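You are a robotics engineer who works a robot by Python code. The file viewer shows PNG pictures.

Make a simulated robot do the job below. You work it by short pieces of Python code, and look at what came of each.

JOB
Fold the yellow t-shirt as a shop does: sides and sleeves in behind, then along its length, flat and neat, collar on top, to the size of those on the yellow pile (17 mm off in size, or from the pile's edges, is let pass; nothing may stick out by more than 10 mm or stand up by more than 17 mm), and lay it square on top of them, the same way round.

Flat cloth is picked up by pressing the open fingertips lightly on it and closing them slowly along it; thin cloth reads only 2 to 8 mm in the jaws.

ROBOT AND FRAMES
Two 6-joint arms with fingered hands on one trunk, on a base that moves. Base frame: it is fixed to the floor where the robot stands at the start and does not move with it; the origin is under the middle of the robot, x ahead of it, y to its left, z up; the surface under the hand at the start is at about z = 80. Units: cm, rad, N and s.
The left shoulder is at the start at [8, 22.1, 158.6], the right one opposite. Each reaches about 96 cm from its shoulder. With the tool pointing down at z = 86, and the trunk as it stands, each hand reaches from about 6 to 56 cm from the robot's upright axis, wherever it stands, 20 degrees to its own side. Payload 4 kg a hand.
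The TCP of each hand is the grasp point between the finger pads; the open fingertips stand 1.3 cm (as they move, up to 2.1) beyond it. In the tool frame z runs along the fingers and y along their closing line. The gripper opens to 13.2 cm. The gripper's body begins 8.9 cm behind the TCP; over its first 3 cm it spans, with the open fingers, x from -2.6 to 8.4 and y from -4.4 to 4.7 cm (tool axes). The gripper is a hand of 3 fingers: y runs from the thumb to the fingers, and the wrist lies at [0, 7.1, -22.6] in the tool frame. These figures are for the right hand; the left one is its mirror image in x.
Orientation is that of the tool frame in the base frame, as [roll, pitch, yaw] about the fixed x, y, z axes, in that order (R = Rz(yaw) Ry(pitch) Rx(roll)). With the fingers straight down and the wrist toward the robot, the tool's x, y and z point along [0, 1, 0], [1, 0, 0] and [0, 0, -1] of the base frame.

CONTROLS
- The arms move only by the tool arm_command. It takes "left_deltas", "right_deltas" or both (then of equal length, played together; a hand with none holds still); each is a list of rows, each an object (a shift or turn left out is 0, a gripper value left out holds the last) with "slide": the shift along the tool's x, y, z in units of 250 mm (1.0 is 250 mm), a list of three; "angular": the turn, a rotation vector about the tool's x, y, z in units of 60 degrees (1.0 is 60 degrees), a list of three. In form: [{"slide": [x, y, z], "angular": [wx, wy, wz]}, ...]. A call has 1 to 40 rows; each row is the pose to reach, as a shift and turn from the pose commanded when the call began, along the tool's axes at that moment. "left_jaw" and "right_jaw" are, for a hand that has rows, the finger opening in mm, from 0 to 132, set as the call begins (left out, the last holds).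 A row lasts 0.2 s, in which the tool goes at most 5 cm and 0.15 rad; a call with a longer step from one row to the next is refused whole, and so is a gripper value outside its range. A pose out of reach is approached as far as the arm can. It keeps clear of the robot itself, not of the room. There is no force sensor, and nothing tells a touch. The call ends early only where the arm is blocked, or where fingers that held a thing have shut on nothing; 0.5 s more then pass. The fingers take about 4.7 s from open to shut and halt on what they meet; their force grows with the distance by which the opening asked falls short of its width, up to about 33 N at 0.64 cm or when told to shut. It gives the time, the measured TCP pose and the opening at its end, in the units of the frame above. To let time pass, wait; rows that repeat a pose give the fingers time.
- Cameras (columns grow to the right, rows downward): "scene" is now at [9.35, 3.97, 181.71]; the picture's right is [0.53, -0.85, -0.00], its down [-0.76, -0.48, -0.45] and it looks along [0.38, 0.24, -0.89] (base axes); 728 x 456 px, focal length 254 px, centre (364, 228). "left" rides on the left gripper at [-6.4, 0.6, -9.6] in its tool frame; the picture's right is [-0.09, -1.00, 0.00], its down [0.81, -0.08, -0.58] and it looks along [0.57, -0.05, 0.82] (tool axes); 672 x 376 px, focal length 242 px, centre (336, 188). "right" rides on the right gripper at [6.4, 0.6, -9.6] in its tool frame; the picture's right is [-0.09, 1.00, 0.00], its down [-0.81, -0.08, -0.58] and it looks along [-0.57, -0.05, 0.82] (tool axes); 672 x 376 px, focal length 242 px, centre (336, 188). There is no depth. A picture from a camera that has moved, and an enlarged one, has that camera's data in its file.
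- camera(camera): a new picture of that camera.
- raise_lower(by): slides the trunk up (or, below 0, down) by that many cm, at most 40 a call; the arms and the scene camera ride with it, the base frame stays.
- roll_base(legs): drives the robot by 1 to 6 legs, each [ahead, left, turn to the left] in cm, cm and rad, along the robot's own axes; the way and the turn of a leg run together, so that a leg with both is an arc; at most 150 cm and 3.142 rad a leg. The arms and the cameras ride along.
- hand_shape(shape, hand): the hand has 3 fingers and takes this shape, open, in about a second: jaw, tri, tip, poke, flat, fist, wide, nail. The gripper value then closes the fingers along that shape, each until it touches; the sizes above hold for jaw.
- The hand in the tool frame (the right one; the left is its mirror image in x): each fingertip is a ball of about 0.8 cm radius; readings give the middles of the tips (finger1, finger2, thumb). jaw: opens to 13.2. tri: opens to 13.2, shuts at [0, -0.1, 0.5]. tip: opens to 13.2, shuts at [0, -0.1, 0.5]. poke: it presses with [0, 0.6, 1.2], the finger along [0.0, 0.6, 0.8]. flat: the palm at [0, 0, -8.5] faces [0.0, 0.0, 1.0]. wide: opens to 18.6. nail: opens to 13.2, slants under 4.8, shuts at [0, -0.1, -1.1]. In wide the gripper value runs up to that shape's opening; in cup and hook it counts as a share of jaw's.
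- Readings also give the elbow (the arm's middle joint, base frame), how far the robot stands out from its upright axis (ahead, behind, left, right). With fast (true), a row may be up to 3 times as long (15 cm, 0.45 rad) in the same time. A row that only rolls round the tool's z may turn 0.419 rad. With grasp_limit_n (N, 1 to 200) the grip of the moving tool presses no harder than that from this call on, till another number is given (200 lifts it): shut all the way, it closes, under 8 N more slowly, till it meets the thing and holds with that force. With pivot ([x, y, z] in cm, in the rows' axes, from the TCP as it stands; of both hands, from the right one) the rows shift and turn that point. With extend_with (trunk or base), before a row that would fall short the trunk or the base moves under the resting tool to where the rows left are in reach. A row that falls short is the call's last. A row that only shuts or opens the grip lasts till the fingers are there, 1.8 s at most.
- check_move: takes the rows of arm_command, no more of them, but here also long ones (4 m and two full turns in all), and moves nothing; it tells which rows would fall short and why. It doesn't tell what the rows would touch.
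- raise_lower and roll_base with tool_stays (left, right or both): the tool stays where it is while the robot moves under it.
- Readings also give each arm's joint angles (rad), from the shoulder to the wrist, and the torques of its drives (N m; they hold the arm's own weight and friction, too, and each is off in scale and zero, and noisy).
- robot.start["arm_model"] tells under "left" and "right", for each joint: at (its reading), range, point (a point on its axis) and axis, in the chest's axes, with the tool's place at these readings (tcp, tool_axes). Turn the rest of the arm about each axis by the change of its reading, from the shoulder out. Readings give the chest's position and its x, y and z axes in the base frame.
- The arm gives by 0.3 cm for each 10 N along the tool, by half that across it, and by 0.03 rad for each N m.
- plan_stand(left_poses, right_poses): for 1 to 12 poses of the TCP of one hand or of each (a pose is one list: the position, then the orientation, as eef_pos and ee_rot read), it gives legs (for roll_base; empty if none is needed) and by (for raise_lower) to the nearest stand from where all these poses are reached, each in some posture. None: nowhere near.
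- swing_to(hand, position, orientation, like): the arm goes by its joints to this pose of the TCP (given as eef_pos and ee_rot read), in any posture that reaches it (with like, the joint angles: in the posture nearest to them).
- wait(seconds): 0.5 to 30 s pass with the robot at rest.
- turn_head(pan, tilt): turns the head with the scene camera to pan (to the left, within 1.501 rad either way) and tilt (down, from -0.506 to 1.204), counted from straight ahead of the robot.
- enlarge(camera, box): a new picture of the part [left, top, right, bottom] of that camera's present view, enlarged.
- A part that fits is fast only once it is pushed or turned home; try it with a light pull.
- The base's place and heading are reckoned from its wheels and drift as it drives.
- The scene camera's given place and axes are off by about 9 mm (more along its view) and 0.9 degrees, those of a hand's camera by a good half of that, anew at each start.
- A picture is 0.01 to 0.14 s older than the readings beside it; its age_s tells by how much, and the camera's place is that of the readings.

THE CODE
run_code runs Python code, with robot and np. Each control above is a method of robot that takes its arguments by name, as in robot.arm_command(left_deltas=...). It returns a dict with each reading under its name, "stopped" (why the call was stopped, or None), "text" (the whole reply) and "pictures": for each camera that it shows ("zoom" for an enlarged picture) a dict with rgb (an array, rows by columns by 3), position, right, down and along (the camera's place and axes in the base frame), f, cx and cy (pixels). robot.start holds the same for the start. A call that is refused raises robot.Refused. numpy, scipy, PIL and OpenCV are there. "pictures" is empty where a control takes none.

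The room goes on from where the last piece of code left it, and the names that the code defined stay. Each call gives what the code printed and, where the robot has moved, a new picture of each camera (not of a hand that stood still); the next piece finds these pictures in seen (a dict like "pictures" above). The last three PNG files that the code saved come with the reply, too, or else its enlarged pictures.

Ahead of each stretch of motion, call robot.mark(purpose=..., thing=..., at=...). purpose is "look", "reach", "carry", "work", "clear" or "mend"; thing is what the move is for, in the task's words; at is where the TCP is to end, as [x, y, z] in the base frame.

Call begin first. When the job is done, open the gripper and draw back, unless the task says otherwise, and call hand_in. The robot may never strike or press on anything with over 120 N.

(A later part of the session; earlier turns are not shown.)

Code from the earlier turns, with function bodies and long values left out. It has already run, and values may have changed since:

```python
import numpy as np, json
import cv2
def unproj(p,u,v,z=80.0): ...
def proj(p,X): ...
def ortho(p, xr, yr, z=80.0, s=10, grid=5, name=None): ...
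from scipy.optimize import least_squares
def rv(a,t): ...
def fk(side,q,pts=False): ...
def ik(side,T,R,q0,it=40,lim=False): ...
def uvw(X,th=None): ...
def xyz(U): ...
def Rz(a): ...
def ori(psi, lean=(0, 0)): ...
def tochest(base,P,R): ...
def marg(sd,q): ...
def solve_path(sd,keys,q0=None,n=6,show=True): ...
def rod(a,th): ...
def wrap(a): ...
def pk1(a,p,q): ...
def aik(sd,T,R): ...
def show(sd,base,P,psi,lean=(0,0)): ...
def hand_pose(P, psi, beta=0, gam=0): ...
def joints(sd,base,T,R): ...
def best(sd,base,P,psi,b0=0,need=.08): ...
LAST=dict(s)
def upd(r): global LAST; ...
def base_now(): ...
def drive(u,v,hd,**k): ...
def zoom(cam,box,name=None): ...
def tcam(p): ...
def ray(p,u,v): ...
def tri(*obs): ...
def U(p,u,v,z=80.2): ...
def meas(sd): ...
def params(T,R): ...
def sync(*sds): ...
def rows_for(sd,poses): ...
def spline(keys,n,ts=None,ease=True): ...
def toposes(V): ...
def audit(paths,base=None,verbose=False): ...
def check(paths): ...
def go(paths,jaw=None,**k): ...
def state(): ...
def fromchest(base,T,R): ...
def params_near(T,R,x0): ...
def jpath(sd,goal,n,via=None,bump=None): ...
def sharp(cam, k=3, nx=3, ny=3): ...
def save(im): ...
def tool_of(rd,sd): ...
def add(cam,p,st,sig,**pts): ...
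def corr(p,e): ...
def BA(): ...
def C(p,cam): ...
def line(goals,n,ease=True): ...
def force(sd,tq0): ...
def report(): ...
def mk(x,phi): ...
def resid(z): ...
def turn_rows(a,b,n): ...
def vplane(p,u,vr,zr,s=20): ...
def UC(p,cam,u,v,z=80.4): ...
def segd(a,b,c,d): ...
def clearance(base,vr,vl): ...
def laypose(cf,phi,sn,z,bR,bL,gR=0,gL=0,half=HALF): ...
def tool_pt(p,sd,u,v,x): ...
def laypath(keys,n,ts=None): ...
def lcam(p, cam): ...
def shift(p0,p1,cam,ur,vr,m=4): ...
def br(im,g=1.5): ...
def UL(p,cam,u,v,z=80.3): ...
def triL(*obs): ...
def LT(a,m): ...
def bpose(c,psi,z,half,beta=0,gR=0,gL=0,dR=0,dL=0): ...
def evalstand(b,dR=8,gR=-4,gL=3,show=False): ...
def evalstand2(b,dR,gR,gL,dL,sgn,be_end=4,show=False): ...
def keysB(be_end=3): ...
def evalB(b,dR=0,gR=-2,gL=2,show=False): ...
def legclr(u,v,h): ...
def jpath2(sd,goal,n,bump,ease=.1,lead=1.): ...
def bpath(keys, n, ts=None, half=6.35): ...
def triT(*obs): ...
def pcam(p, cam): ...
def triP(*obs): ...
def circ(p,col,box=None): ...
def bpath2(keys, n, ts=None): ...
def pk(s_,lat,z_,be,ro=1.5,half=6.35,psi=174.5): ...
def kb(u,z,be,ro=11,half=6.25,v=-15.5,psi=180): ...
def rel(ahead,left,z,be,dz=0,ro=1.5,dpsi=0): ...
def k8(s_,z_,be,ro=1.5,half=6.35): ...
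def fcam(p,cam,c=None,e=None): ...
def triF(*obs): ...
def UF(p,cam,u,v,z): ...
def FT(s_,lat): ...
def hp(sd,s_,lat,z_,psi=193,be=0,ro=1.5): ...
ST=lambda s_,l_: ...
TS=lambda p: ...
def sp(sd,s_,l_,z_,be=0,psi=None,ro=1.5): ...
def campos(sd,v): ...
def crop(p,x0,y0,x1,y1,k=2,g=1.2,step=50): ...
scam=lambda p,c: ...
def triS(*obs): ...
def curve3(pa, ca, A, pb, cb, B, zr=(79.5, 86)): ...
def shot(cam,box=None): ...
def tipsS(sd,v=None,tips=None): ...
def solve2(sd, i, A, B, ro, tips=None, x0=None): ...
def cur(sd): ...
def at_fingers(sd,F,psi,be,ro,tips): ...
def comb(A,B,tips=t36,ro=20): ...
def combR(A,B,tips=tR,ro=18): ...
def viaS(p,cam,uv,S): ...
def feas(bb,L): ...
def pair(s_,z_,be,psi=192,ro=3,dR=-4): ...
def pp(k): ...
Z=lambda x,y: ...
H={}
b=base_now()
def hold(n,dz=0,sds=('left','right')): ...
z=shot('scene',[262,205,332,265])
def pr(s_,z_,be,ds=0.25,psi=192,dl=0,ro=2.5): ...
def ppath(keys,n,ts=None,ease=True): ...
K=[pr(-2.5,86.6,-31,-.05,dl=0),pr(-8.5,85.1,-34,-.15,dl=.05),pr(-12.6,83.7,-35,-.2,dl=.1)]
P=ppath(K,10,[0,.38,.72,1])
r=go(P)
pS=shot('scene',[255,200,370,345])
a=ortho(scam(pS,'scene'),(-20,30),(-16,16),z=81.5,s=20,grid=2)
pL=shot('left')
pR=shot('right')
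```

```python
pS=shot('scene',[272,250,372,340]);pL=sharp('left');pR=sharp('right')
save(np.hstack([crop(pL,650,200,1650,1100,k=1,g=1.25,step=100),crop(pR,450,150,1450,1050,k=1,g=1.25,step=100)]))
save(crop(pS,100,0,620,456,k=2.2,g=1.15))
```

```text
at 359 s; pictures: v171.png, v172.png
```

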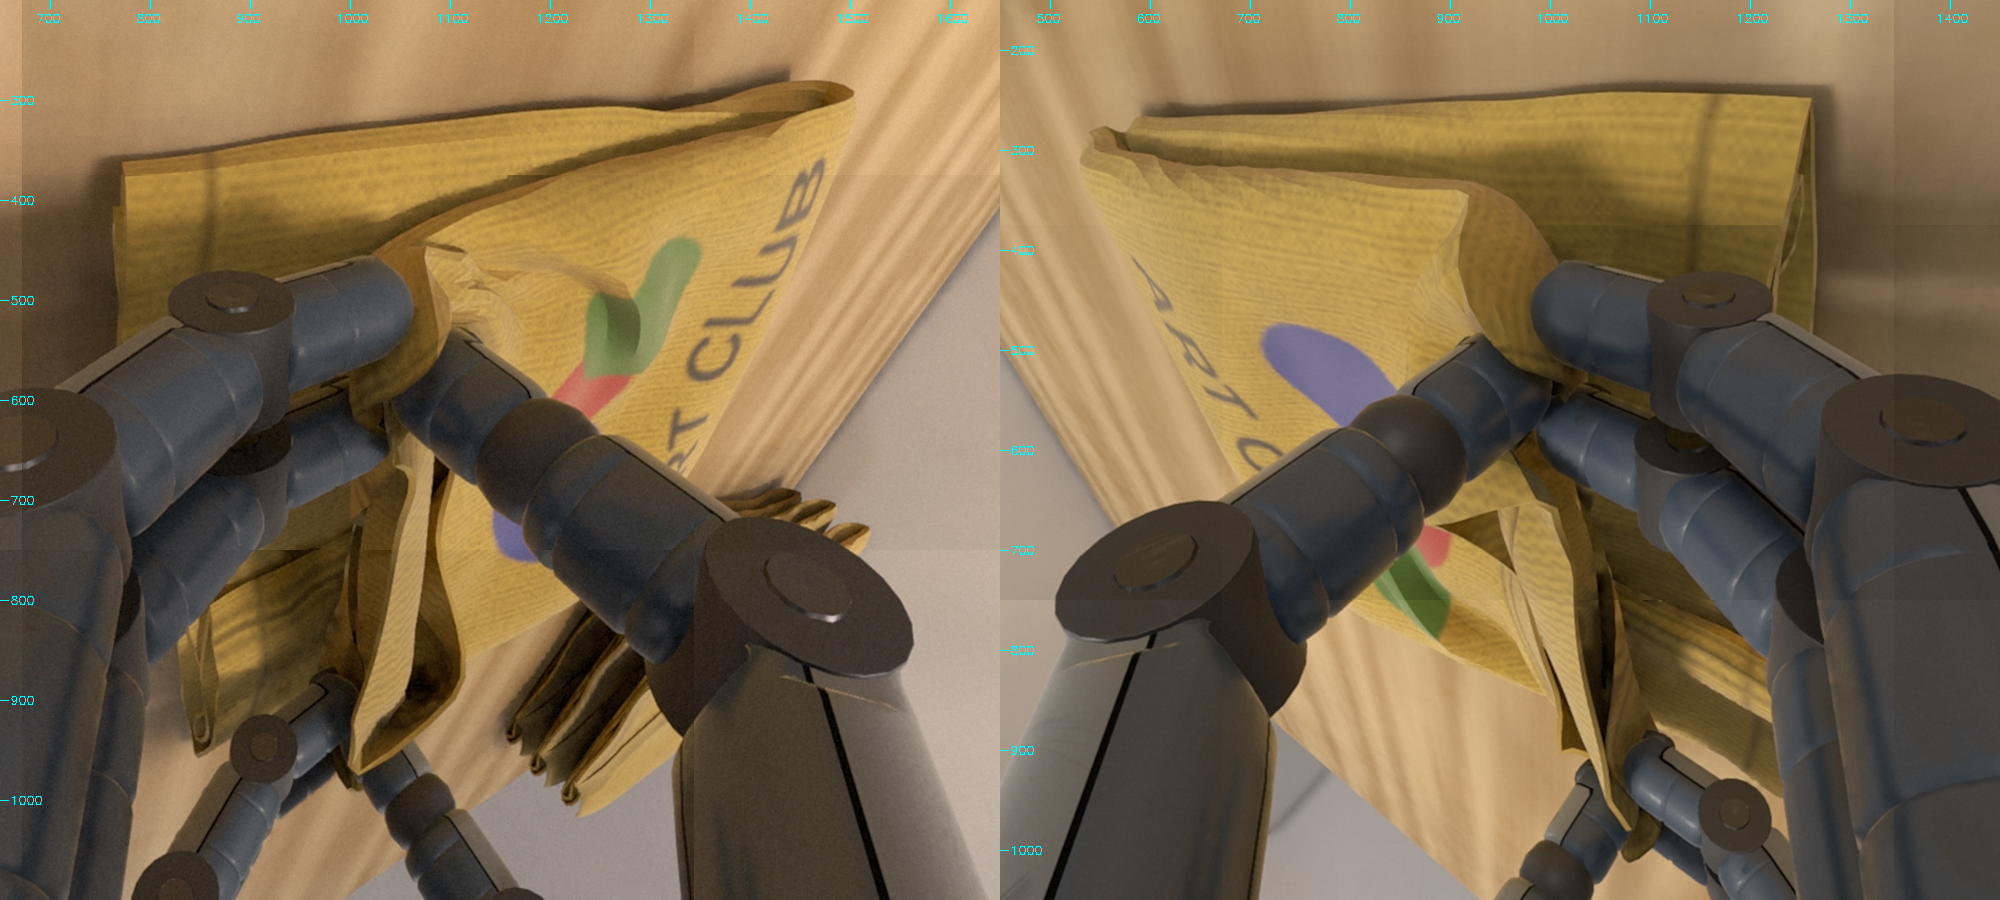

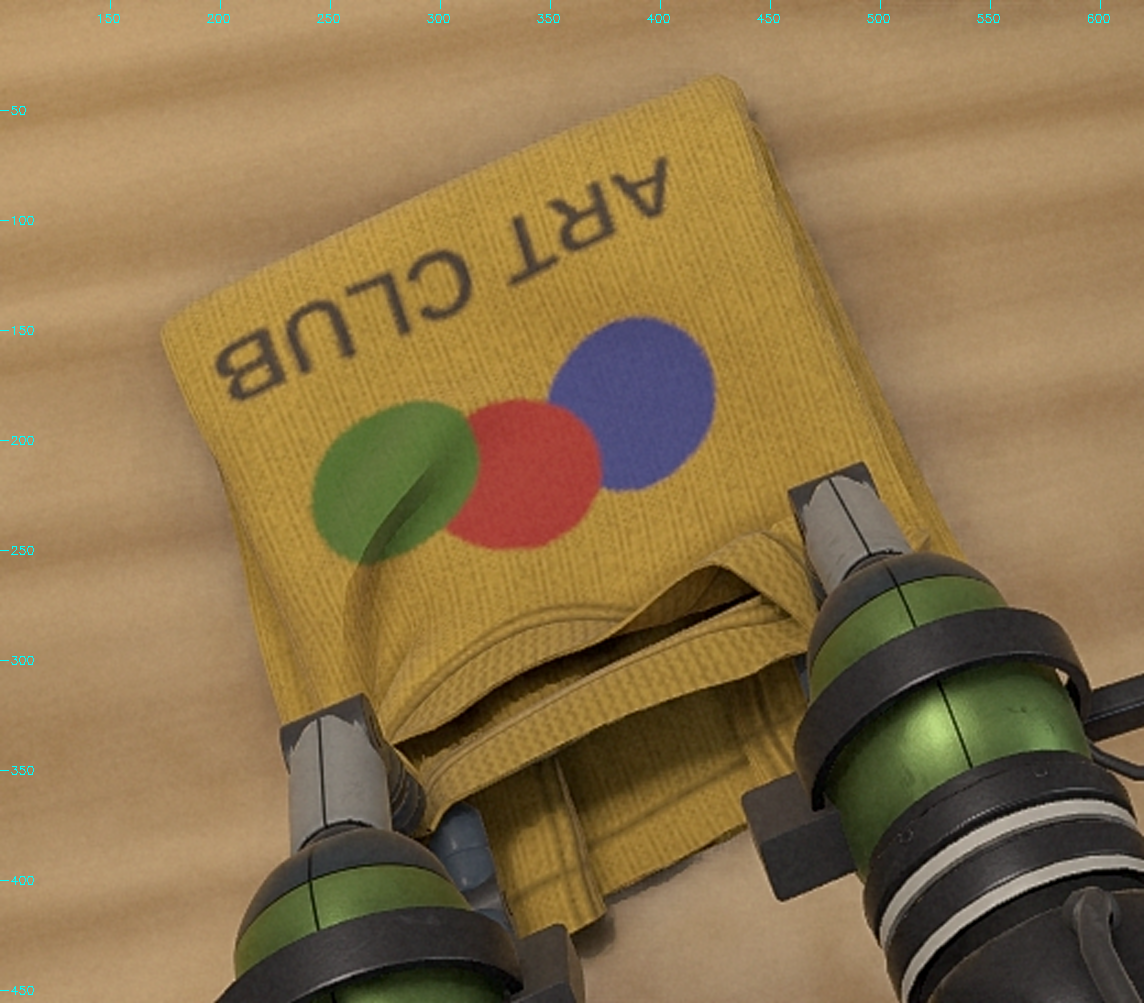

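```python
def onz(p,c,x,y,zz):
    o,d=ray(scam(p,c),x,y);return (o+d*(zz-o[2])/d[2]).round(2)
print('hem L',onz(pL,'left',772,362,80.5),'hem R',onz(pR,'right',1262,247,80.5),onz(pL,'left',848,950,80.5))
print('fold L',triS((pL,'left',1504,293),(pS,'scene',174,148)),'fold R',triS((pR,'right',531,305),(pS,'scene',427,35)))
print('tip L',triS((pR,'right',1083,980),(pS,'scene',296,380)),triS((pR,'right',1083,980),(pL,'left',1033,662)))
print('tip R',triS((pL,'left',1003,970),(pR,'right',1002,657)))
print('side L',[onz(pL,'left',x,y,80.6) for x,y in ((900,347),(1100,319),(1250,306),(1400,293))])
print('side R',[onz(pR,'right',x,y,80.6) for x,y in ((1050,242),(900,253),(750,261),(600,266))])
print('hem mid',onz(pS,'scene',400,400,80.4),onz(pS,'scene',350,423,80.9))
print('green bottom',triS((pS,'scene',287,183),(pL,'left',1337,437)),'neck front',onz(pS,'scene',370,290,83))
```

```text
hem L [-15.41   7.98  80.5 ] hem R [-15.65 -11.1   80.5 ] [-15.24 -11.26  80.5 ]
fold L (array([ 4.11,  7.19, 82.17]), 0.27) fold R (array([  4.51, -10.33,  82.13]), 0.04)
tip L (array([-13.46,   4.17,  84.96]), 0.05) (array([-13.36,   4.45,  84.91]), 0.09)
tip R (array([-13.15,  -6.16,  85.07]), 0.18)
side L [array([-13.3 ,   7.94,  80.6 ]), array([-8.95,  7.85, 80.6 ]), array([-4.4 ,  7.57, 80.6 ]), array([ 1.98,  7.18, 80.6 ])]
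side R [array([-12.22, -11.26,  80.6 ]), array([ -8.8 , -11.13,  80.6 ]), array([ -4.09, -11.01,  80.6 ]), array([  2.78, -10.92,  80.6 ])]
hem mid [-15.74  -0.46  80.4 ] [-15.8    2.54  80.9 ]
green bottom (array([ 0.16,  2.3 , 80.73]), 1.2) neck front [-9.91 -1.16 83.  ]
at 359 s; pictures: none, as the robot has not moved
```

```python
P=ppath([pr(-13.3,83.0,-40,-.2,dl=.1)],3)
audit(P);r=check(P);assert 'every row' in r['text']
r=go(P);print(r['stopped']);report()
K=[pr(-13.4,83.3,-40,-.2,dl=.1),pr(-14.3,83.35,-37,-.2,dl=.1),pr(-16.2,82.7,-29,-.2,dl=.1),pr(-18.6,82.35,-20,-.1,dl=.1),pr(-20.5,82.5,-15,0,dl=.1),pr(-21.3,85.5,-10,0,dl=.1)]
P=ppath(K,15,[0,3/15,5/15,7.5/15,10.5/15,12.5/15,1],ease=False)
audit(P);print(feas(b,list(zip(P['left'],P['right']))[::2]));r=check(P);assert 'every row' in r['text']
robot.mark(purpose='clear',thing='yellow t-shirt',at=[float(x) for x in xyz([*ST(-21.3,-1.3),85.5])])
r=go(P,jaw=16);print(r['stopped'])
pS=shot('scene',[272,250,372,340]);pL=sharp('left');pR=sharp('right')
a=ortho(scam(pS,'scene'),(-22,8),(-15,13),z=82,s=30,grid=2)
save(np.hstack([br(a,1.1),np.vstack([cv2.resize(br(q['rgb'],1.25),(804,450),interpolation=cv2.INTER_AREA) for q in (pL,pR)])]))
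```

```text
left n 3 step 0.52 cm 0.044 rad min marg 0.17 at 2 over 0.0 dq 0.07 end [-1.58 -0.69  2.16 -1.36 -1.84 -1.38]
right n 3 step 0.52 cm 0.044 rad min marg 0.44 at 0 over 0.0 dq 0.09 end [-1.32 -0.51  2.08 -1.36 -1.03 -1.65]
every row is in reach
left fingertips at the last pose, as now bent (base frame): [[44.7, 18.7, 82.7], [45.7, 16.5, 82.8], [46.0, 18.0, 83.8]]
right fingertips at the last pose, as now bent (base frame): [[51.7, 5.3, 82.3], [50.9, 7.6, 82.5], [52.2, 6.9, 83.4]]
None
right cmd z 83.00 z 82.85 F 2.1 gap 0.0 [[1.18, 0.73, 0.55], [-1.22, 0.51, 0.58], [-0.08, -0.76, 0.53]] [-0.44, -0.54, -0.22, 5.02, -0.51, 0.0, -0.01]
left cmd z 83.00 z 82.95 F -4.0 gap 0.0 [[-1.2, 0.4, 0.47], [1.21, 0.37, 0.51], [-0.04, -0.99, 0.26]] [-0.05, -4.71, -0.26, 5.78, -1.22, -0.13, 0.45]
left n 15 step 1.69 cm 0.062 rad min marg 0.07 at 14 over 0.0 dq 0.07 end [-1.46 -0.72  2.49 -0.89 -1.83 -1.57]
right n 15 step 1.69 cm 0.062 rad min marg 0.18 at 14 over 0.0 dq 0.08 end [-1.25 -0.49  2.38 -0.69 -1.35 -2.19]
['13|R0.48,0.0|L0.17,0.0', '13|R0.48,0.0|L0.16,0.0', '13|R0.44,0.0|L0.15,0.0', '13|R0.40,0.0|L0.16,0.0', '13|R0.35,0.0|L0.19,0.0', '14|R0.31,0.0|L0.20,0.0', '14|R0.27,0.0|L0.18,0.0', '14|R0.18,0.0|L0.07,0.0']
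every row is in reach
left fingertips at the last pose, as now bent (base frame): [[37.7, 15.0, 85.4], [38.8, 12.9, 85.5], [39.4, 14.5, 85.9]]
right fingertips at the last pose, as now bent (base frame): [[44.2, 1.5, 85.2], [43.5, 3.8, 85.2], [45.1, 3.2, 85.5]]
None
at 364 s; pictures: scene, right, left, v173.png
```

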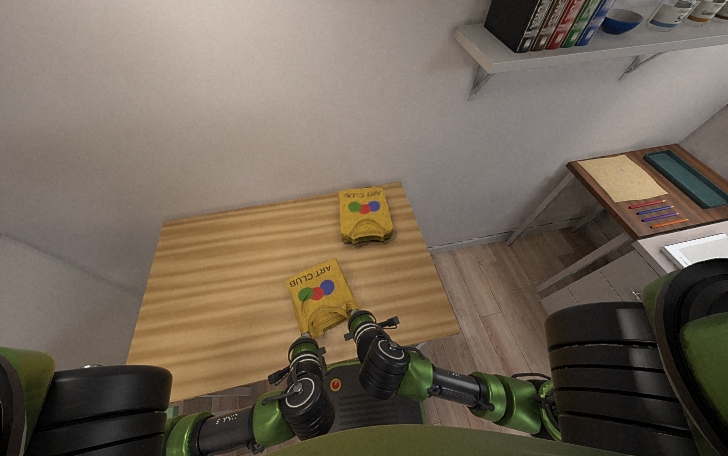

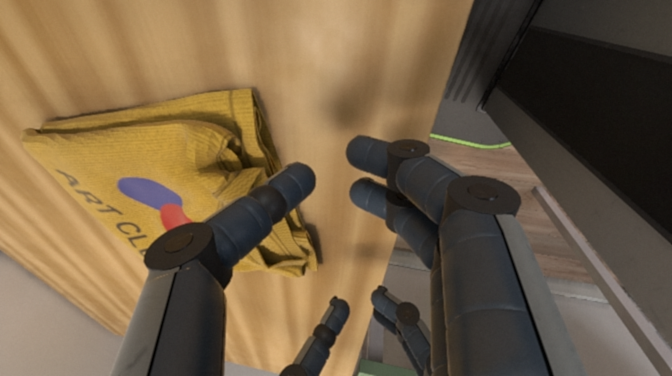

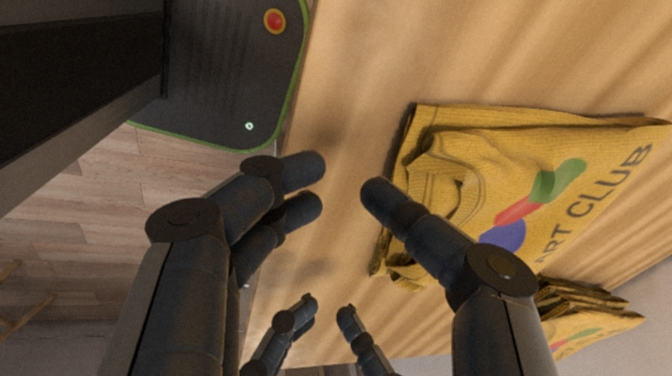

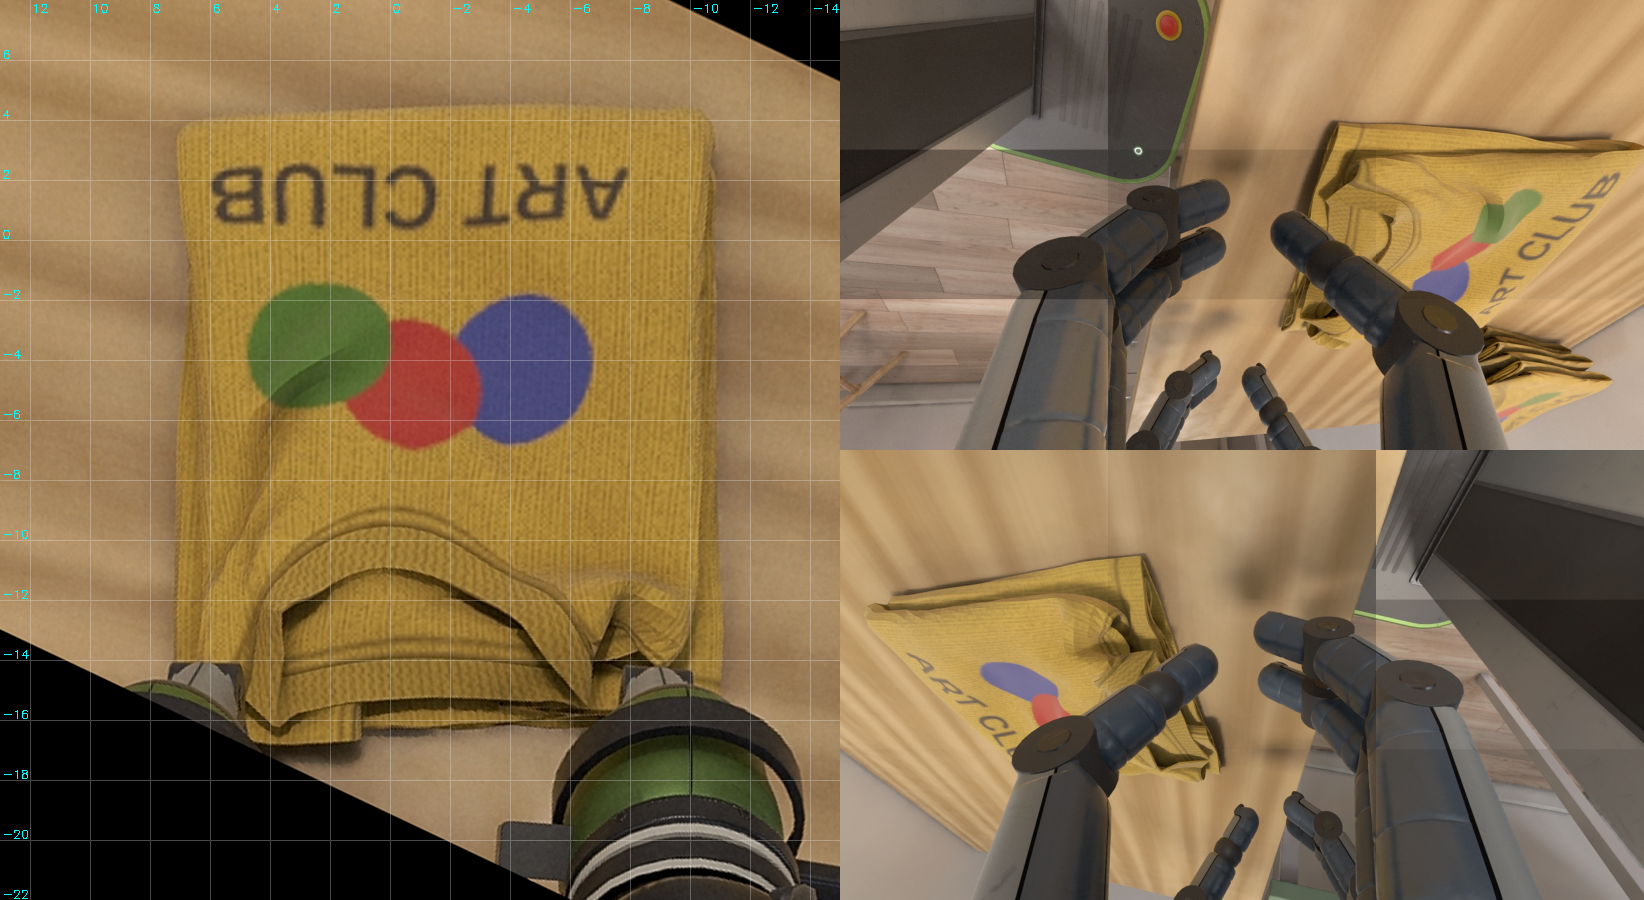

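```python
zL=shot('left',[360,80,580,230]);zR=shot('right',[130,70,330,200]);zL2=shot('left',[350,210,480,310]);zR2=shot('right',[210,195,340,295])
save(np.vstack([np.hstack([crop(q,0,0,672,376,k=1.4,g=1.25) for q in (zL,zR)]),np.hstack([crop(q,0,0,672,376,k=1.4,g=1.25) for q in (zR2,zL2)])]))
zS=shot('scene',[290,288,362,342]);save(crop(zS,0,0,728,456,k=2,g=1.15))
```

```text
at 364 s; pictures: v174.png, v175.png
```

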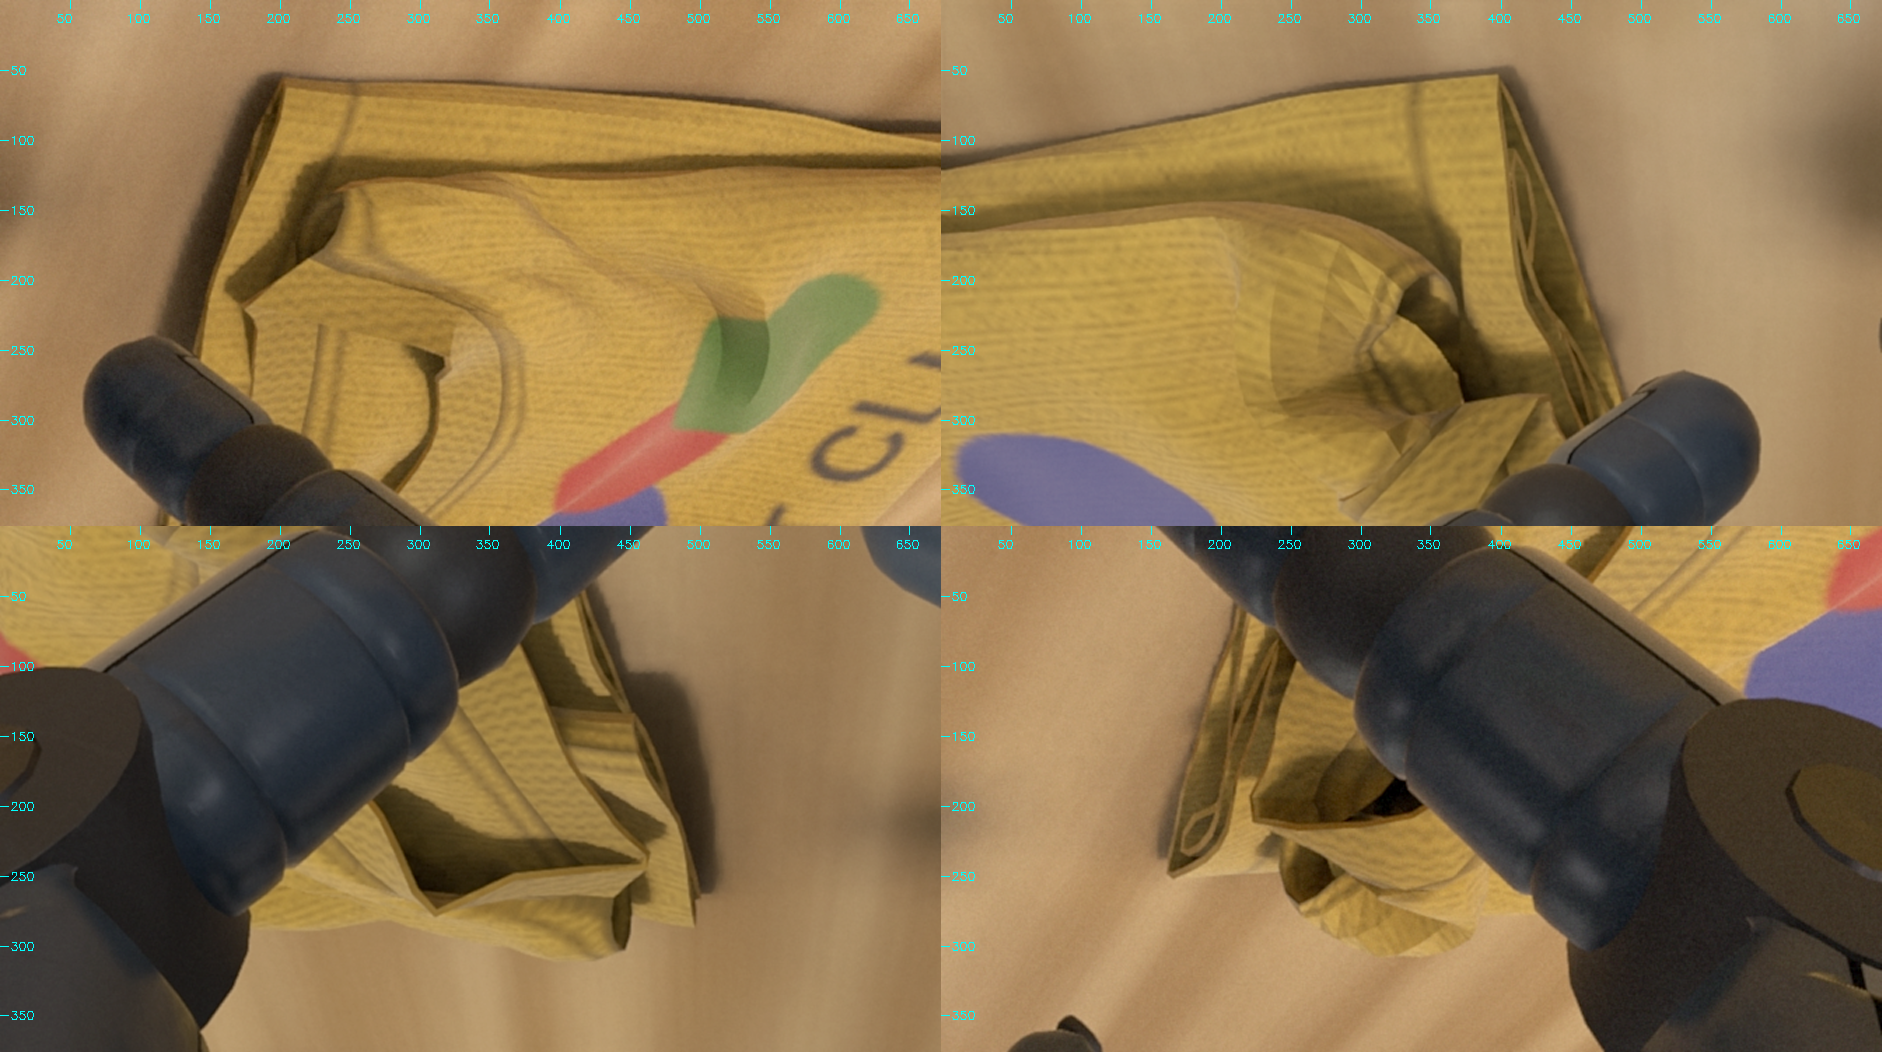

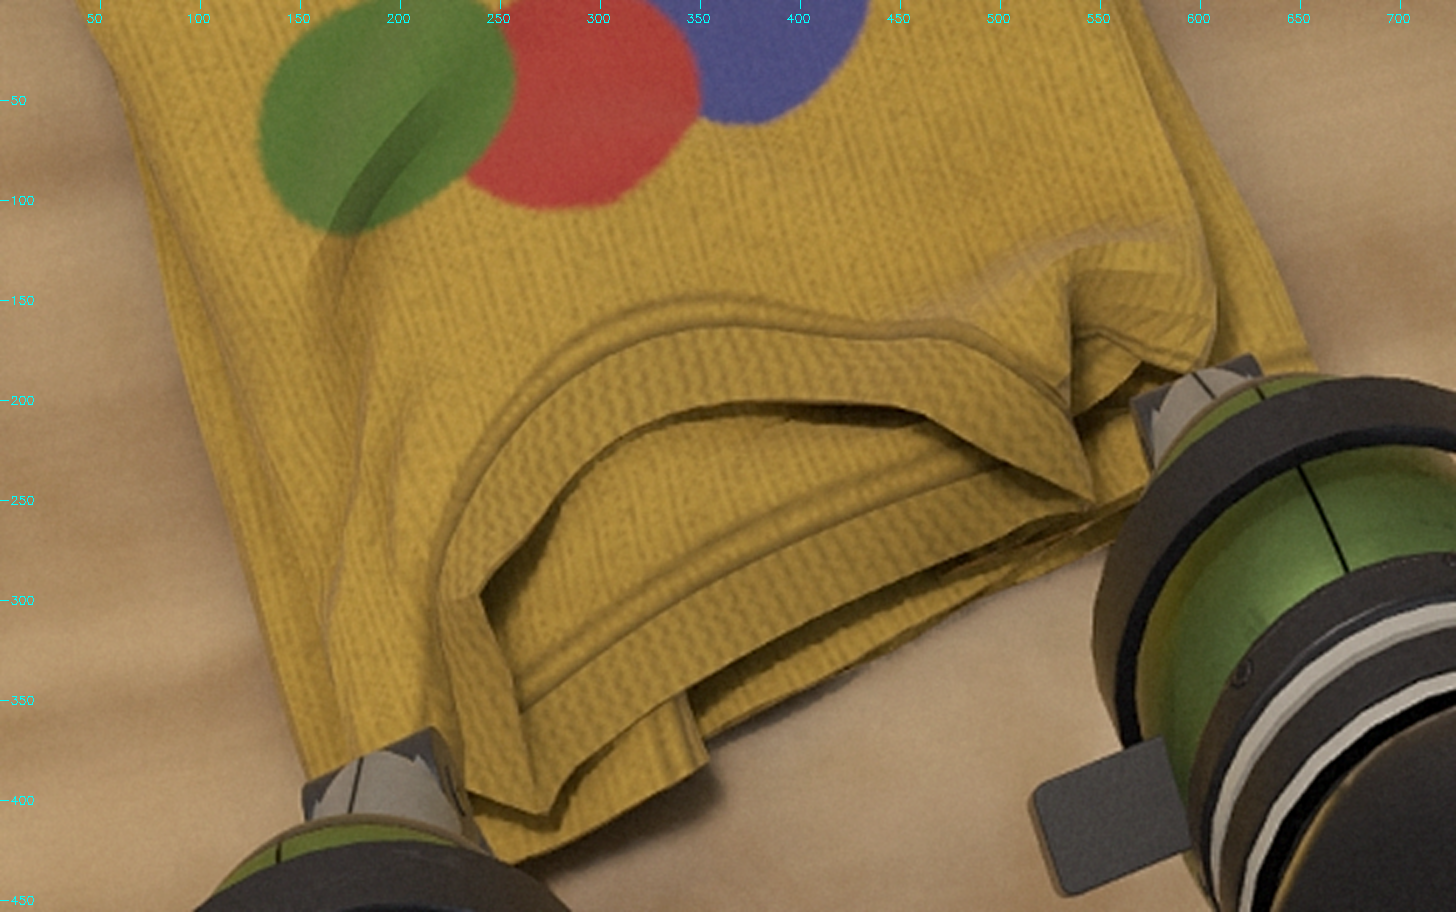

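```python
S_=lambda x,y:(zS,'scene',x,y)
print('L tip',triS(S_(272,407),(zL,'left',175,222),(zR2,'right',462,243)))
print('R tip',triS(S_(546,252),(zR,'right',433,282),(zL2,'left',222,207)))
print('L kink',triS(S_(240,297),(zL,'left',323,232),(zR2,'right',312,273)))
print('L corner',triS((zL,'left',241,135),(zR2,'right',445,300)))
print('R corner',triS(S_(602,183),(zR,'right',327,205)),triS((zR,'right',327,205),(zL2,'left',258,268)))
print('R notch',triS(S_(537,207),(zR,'right',372,287)))
print('R seam kink',triS(S_(571,181),(zR,'right',330,225)))
print('R bulge',triS(S_(535,125),(zR,'right',215,250)))
print('green ridge',triS(S_(178,117),(zL,'left',512,228)))
print('green/red',triS(S_(232,88),(zL,'left',482,305)))
print('hem L corner',triS((zL,'left',203,61),(zR2,'right',496,285)),'hem R corner',triS((zR,'right',398,53),(zL2,'left',164,250)))
print('L flap hem corner',triS(S_(354,381),(zR2,'right',453,135)))
print('L shoulder/rib',triS((zL,'left',226,182),S_(234,395)))
for s in ('left','right'): print(tipsS(s).round(1))
```

```text
L tip (array([-16.15,   3.94,  81.97]), 0.21)
R tip (array([-15.54,  -6.44,  82.19]), 0.22)
L kink (array([-12.48,   3.93,  82.94]), 0.47)
L corner (array([-15.02,   6.59,  82.  ]), 0.08)
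R corner (array([-14.6 ,  -9.07,  83.08]), 0.11) (array([-14.09,  -8.74,  82.57]), 0.13)
R notch (array([-14.28,  -6.72,  82.59]), 0.14)
R seam kink (array([-13.82,  -8.21,  82.3 ]), 0.06)
R bulge (array([-11.51,  -8.02,  83.09]), 0.23)
green ridge (array([-5.58,  3.71, 82.43]), 0.2)
green/red (array([-5.78,  1.48, 83.23]), 0.1)
hem L corner (array([-15.81,   7.91,  80.61]), 0.09) hem R corner (array([-15.68, -11.09,  80.34]), 0.19)
L flap hem corner (array([-16.48,   1.06,  81.07]), 0.04)
L shoulder/rib (array([-15.01,   4.99,  81.73]), 0.31)
[[-22.8   6.2  85.2]
 [-23.    3.9  85.3]
 [-19.7   5.   85.9]]
[[-22.9  -8.7  85. ]
 [-22.8  -6.3  85.2]
 [-19.7  -7.7  85.8]]
at 364 s; pictures: none, as the robot has not moved
```

```python
def at_thumb(sd,s_,l_,zt,zf,g,psi,ro=1.5):
    # thumb tip centre at (s,l,zt); fingers' mean height zf; opening g mm
    th=np.array([0,-(g/20+.85),.42]);fi=np.array([0,g/20+.8,.53])
    def f(x):
        T,R=hand_pose(x[:3],psi-360,x[3],ro if sd=='left' else -ro)
        return np.r_[T+R@th-np.r_[ST(s_,l_),zt],(T+R@fi)[2]-zf]
    x=least_squares(f,[*ST(s_,l_),zt,0]).x
    return np.r_[x[:3],psi-360,x[3],ro if sd=='left' else -ro]
gL=at_thumb('left',-.5,4.3,81.75,82.25,16,189.3);gR=at_thumb('right',-.5,-7.0,81.75,82.25,16,199)
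print(gL,gR,feas(b,[(gL,gR),(at_thumb('left',-.5,4.3,81.45,82,130,189.3),at_thumb('right',-.5,-7.0,81.45,82,130,199))]))
def mid(sd,g,f,z_):
    m=cur(sd)+f*(g-cur(sd));m[2]=z_;return m
P={sd:spline([cur(sd),mid(sd,g,.5,86.2),mid(sd,g,.93,84.6),g],11,[0,.42,.75,1]) for sd,g in (('left',gL),('right',gR))}
audit(P);print(feas(b,list(zip(P['left'],P['right']))[::2]));r=check(P)
```

```text
[  59.73    8.09   81.92 -170.7    10.78    1.5 ] [  62.39   -3.17   81.92 -161.     10.78   -1.5 ] ['12|R0.12,0.0|L0.27,0.0', '13|R0.20,0.0|L0.25,0.0']
left n 11 step 4.27 cm 0.080 rad min marg 0.04 at 2 over 0.0 dq 0.26 end [-0.15 -0.24  2.18 -0.18 -1.46 -2.73]
right n 11 step 4.27 cm 0.088 rad min marg 0.12 at 9 over 0.0 dq 0.15 end [-0.71  0.14  1.78 -0.11 -1.42 -2.88]
['14|R0.18,0.0|L0.06,0.0', '13|R0.22,0.0|L0.04,0.0', '13|R0.33,0.0|L0.08,0.0', '12|R0.15,0.0|L0.27,0.0', '12|R0.13,0.0|L0.27,0.0', '12|R0.12,0.0|L0.27,0.0']
every row is in reach
left fingertips at the last pose, as now bent (base frame): [[54.0, 22.8, 82.2], [54.9, 20.6, 82.2], [57.4, 23.0, 81.7]]
right fingertips at the last pose, as now bent (base frame): [[60.6, 10.2, 82.1], [59.4, 12.3, 82.1], [62.7, 13.0, 81.6]]
at 364 s; pictures: scene
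```

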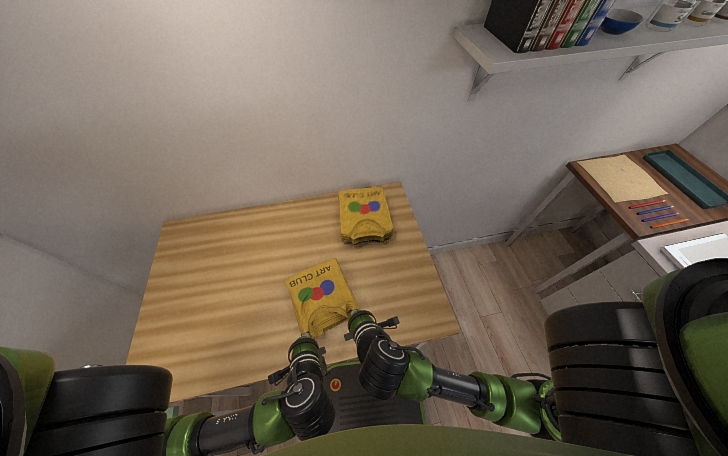

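```python
LT,RT=4.5,-7.2
gL=at_thumb('left',-.5,LT,81.8,82.25,16,189.3,2.2);gR=at_thumb('right',-.5,RT,81.8,82.25,16,199,2.2)
P={sd:spline([cur(sd),mid(sd,g,.5,85.8),mid(sd,g,.93,84.5),g],11,[0,.42,.75,1]) for sd,g in (('left',gL),('right',gR))}
audit(P);print(feas(b,list(zip(P['left'],P['right']))[::2]));r=check(P);assert 'every row' in r['text']
robot.mark(purpose='work',thing='yellow t-shirt',at=[float(x) for x in xyz([*ST(-8,-1.5),81.8])])
r=go(P);print(r['stopped'])
TQ0={sd:np.array(LAST[sd+'_joint torques']) for sd in ('left','right')}
print(tipsS('left').round(2),tipsS('right').round(2))
P={'left':spline([cur('left'),at_thumb('left',-.5,LT,81.45,82.05,16,189.3,2.2)],2),'right':spline([cur('right'),at_thumb('right',-.5,RT,81.45,82.05,16,199,2.2)],2)}
r=go(P);report();print(tipsS('left').round(2),tipsS('right').round(2))
```

```text
left n 11 step 4.26 cm 0.077 rad min marg 0.05 at 2 over 0.0 dq 0.26 end [-0.14 -0.25  2.19 -0.17 -1.44 -2.73]
right n 11 step 4.26 cm 0.085 rad min marg 0.12 at 9 over 0.0 dq 0.14 end [-0.7   0.13  1.79 -0.1  -1.4  -2.88]
['14|R0.19,0.0|L0.06,0.0', '14|R0.23,0.0|L0.05,0.0', '13|R0.33,0.0|L0.08,0.0', '13|R0.15,0.0|L0.26,0.0', '12|R0.12,0.0|L0.27,0.0', '12|R0.12,0.0|L0.27,0.0']
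every row is in reach
left fingertips at the last pose, as now bent (base frame): [[53.9, 23.0, 82.2], [54.8, 20.8, 82.3], [57.4, 23.2, 81.7]]
right fingertips at the last pose, as now bent (base frame): [[60.7, 10.1, 82.1], [59.5, 12.1, 82.2], [62.8, 12.9, 81.7]]
None
[[-3.6   5.84 82.2 ]
 [-3.82  3.53 82.34]
 [-0.45  4.48 81.73]] [[-3.43 -8.65 82.15]
 [-3.68 -6.3  82.26]
 [-0.41 -7.26 81.78]]
right cmd z 81.67 z 81.79 F 2.7 gap 1.59 [[1.16, 1.52, 0.52], [-1.21, 1.56, 0.51], [0.07, -1.64, 0.41]] [-0.1, 12.14, -0.25, 3.13, 0.14, 0.05, 0.11]
left cmd z 81.67 z 81.79 F 3.6 gap 1.77 [[-1.12, 1.55, 0.51], [1.2, 1.64, 0.46], [-0.08, -1.65, 0.37]] [0.04, 1.65, -0.05, 4.79, 0.17, 0.23, 0.51]
[[-3.51  5.79 82.14]
 [-3.73  3.49 82.29]
 [-0.43  4.55 81.62]] [[-3.33 -8.63 82.1 ]
 [-3.58 -6.28 82.21]
 [-0.33 -7.25 81.6 ]]
at 368 s; pictures: scene, right, left
```

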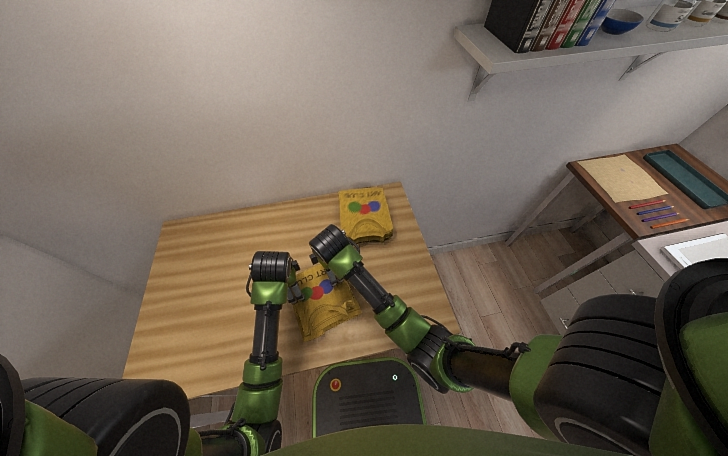

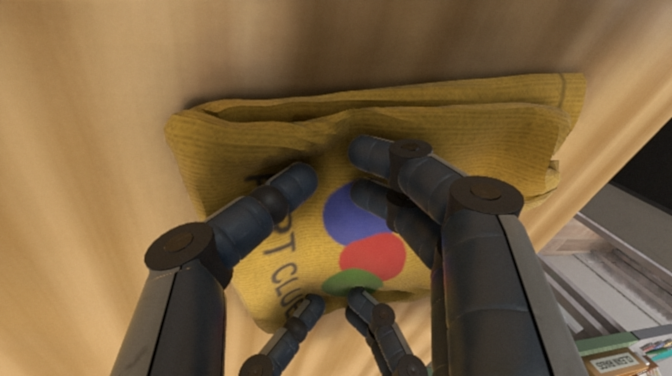

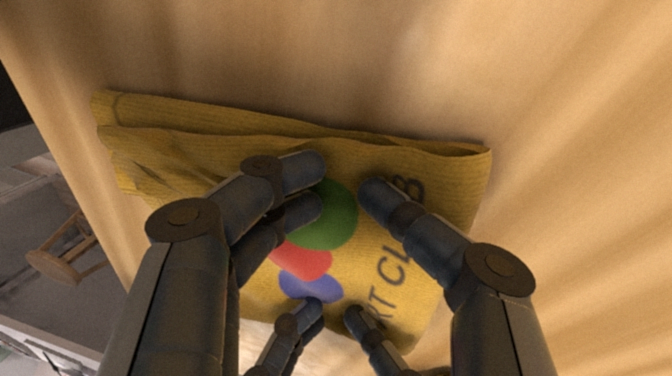

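```python
def strokeP(g0,g1,n,zt=81.47,zf=81.9,s_=-.5):
    G=np.linspace(g0,g1,n+1)[1:]
    return {'left':np.array([at_thumb('left',s_,LT,zt,zf,g,189.3,2.2) for g in G]),'right':np.array([at_thumb('right',s_,RT,zt,zf,g,199,2.2) for g in G])}
P=strokeP(16,80,11)
audit(P);r=check(P);assert 'every row' in r['text']
r=go(P,jaw=80);print(r['stopped']);report();print(tipsS('left').round(2),tipsS('right').round(2))
pS=shot('scene',[272,250,372,345])
a=ortho(scam(pS,'scene'),(-22,8),(-15,13),z=82,s=30,grid=2);pL=shot('left');pR=shot('right')
save(np.hstack([br(a,1.1),np.vstack([cv2.resize(br(q['rgb'],1.25),(804,450),interpolation=cv2.INTER_CUBIC) for q in (pL,pR)])]))
```

```text
left n 11 step 0.35 cm 0.078 rad min marg 0.28 at 10 over 0.0 dq 0.02 end [-0.25 -0.41  2.28 -0.29 -1.29 -2.61]
right n 11 step 0.35 cm 0.078 rad min marg 0.13 at 0 over 0.0 dq 0.02 end [-0.74 -0.03  1.95 -0.15 -1.3  -2.84]
every row is in reach
left fingertips at the last pose, as now bent (base frame): [[50.9, 21.7, 81.7], [51.9, 19.5, 81.7], [54.3, 21.9, 81.6]]
right fingertips at the last pose, as now bent (base frame): [[58.0, 8.3, 81.5], [56.7, 10.3, 81.6], [60.0, 11.0, 81.5]]
None
right cmd z 81.61 z 81.69 F 5.4 gap 4.39 [[1.13, 2.91, 0.48], [-1.21, 2.72, 0.5], [0.01, -3.3, 0.38]] [-0.29, 7.33, -0.2, 3.15, 0.04, -0.28, 0.05]
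left cmd z 81.61 z 81.70 F 3.2 gap 4.45 [[-1.21, 2.8, 0.52], [1.15, 2.65, 0.44], [0.02, -3.43, 0.42]] [-0.22, -1.36, -0.33, 5.54, -0.11, 0.0, 0.47]
[[-7.97  6.14 81.84]
 [-7.97  3.78 81.99]
 [-1.84  4.51 81.65]] [[-7.94 -9.05 81.87]
 [-7.97 -6.7  81.92]
 [-1.87 -7.34 81.69]]
at 370 s; pictures: scene, right, left, v176.png
```

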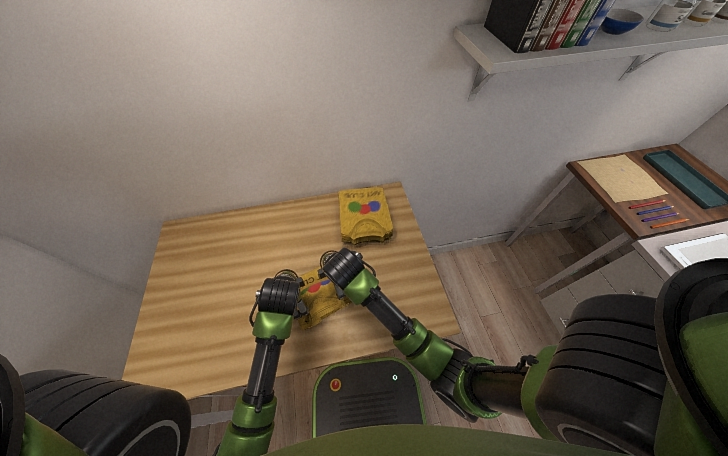

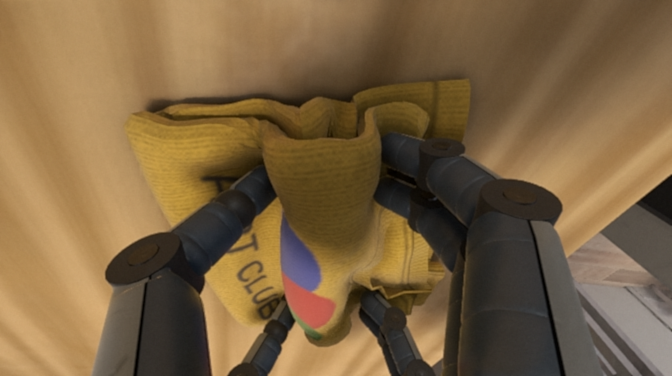

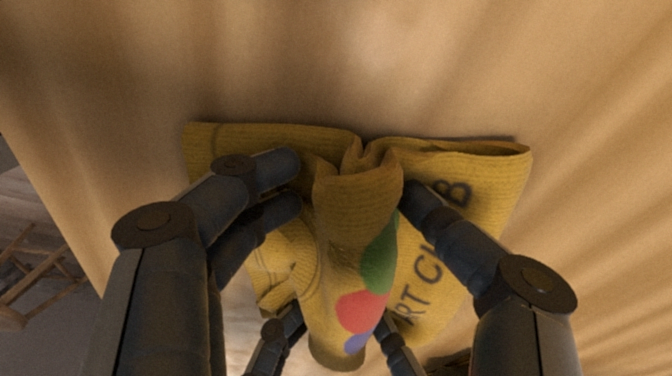

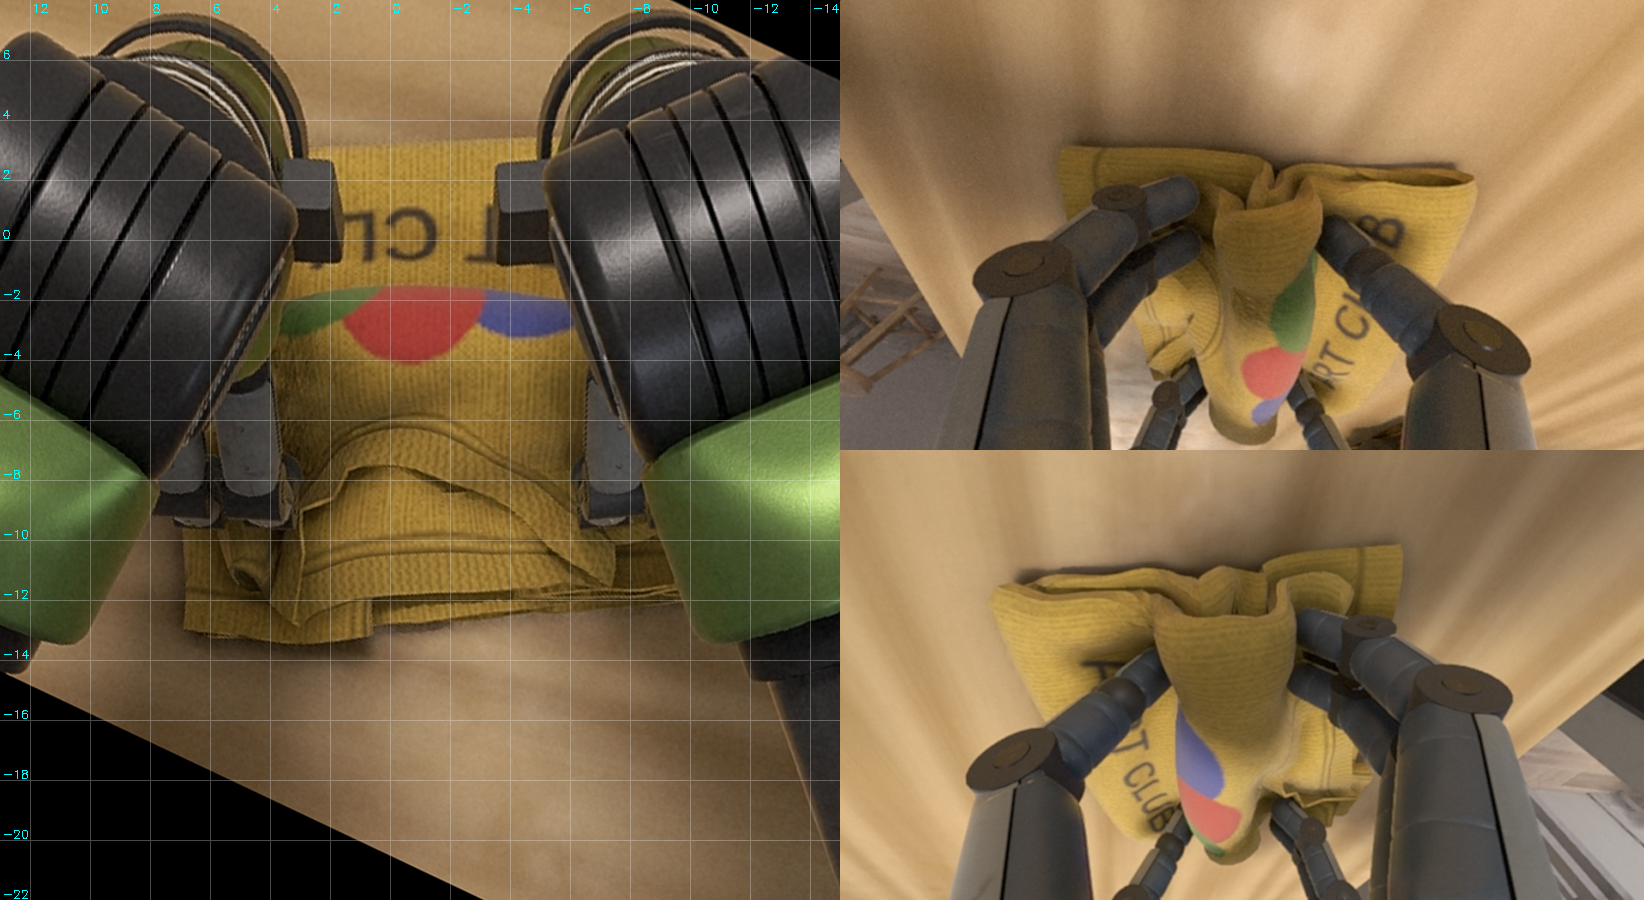

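```python
print(r['text'])
q=robot.camera(camera='left');print(q['text'][:1500])
```

```text
time_s: 370.3
left_eef_pos: [53.01, 21.26, 82.25]
left_ee_rot: [3.089, -0.033, -1.157]
left_finger_gap: 4.45
left_shape: jaw
left_fingertips: [[-1.21, 2.8, 0.52], [1.15, 2.65, 0.44], [0.02, -3.43, 0.42]]
left_joint angles: [-0.251, -0.407, 0.0, 2.283, -0.293, -1.299, -2.611]
left_joint torques: [-0.22, -1.36, -0.33, 5.54, -0.11, 0.0, 0.47]
left_elbow: [13.7, 23.3, 98.5]
right_eef_pos: [58.82, 10.28, 82.24]
right_ee_rot: [3.091, 0.038, -0.998]
right_finger_gap: 4.39
right_shape: jaw
right_fingertips: [[1.13, 2.91, 0.48], [-1.21, 2.72, 0.5], [0.01, -3.3, 0.38]]
right_joint angles: [-0.74, -0.023, 0.0, 1.948, -0.159, -1.295, -2.829]
right_joint torques: [-0.29, 7.33, -0.2, 3.15, 0.04, -0.28, 0.05]
right_elbow: [32.9, -19.4, 96.9]
left joints allow a turn about the tool's z of: [0.175, -1.047]
right joints allow a turn about the tool's z of: [1.396, 0.0]
trunk travel left (down, up): [-59.7, 24.3]
robot x, y, heading: [20.11, -0.96, 0.135]
stands out: [47.0, 29.0, 31.0, 32.0]
chest position: [20.18, -0.84, 134.46]
chest axes: [[0.9904, 0.1382, -0.0007], [-0.1382, 0.9904, -0.0004], [0.0006, 0.0005, 1.0]]
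head pan, tilt: [-0.099, 0.998]
taken
at 370 s; pictures: none, as the robot has not moved
```

```python
robot.mark(purpose='mend',thing='yellow t-shirt',at=[float(x) for x in xyz([*ST(-5,-1.5),81.9])])
r=go(hold(3,0.22));print(r['stopped']);report();print(tipsS('left').round(2),tipsS('right').round(2))
def view(zz=82,xr=(-22,8),yr=(-15,13),box=[272,245,372,345],fr=None):
    global pS,pL,pR
    pS=shot('scene',box);pL=shot('left');pR=shot('right')
    a=ortho((fr or scam)(pS,'scene'),xr,yr,z=zz,s=900/(xr[1]-xr[0]),grid=2)
    save(np.hstack([br(a,1.1),np.vstack([cv2.resize(br(q['rgb'],1.25),(804,450),interpolation=cv2.INTER_CUBIC) for q in (pL,pR)])[:len(a)]]))
view()
```

```text
None
right cmd z 81.83 z 81.75 F 2.5 gap 4.39 [[1.13, 2.91, 0.48], [-1.21, 2.72, 0.5], [0.01, -3.3, 0.38]] [0.47, 9.61, -0.23, 4.03, 0.04, -0.14, -0.02]
left cmd z 81.83 z 81.81 F 1.2 gap 4.39 [[-1.21, 2.8, 0.52], [1.15, 2.65, 0.44], [0.02, -3.43, 0.42]] [0.93, 0.17, -0.27, 6.07, -0.25, 0.15, 0.4]
[[-8.05  6.21 81.96]
 [-8.05  3.85 82.11]
 [-1.92  4.58 81.75]] [[-8.   -9.06 81.94]
 [-8.04 -6.72 82.  ]
 [-1.93 -7.35 81.74]]
at 371 s; pictures: scene, v177.png
```

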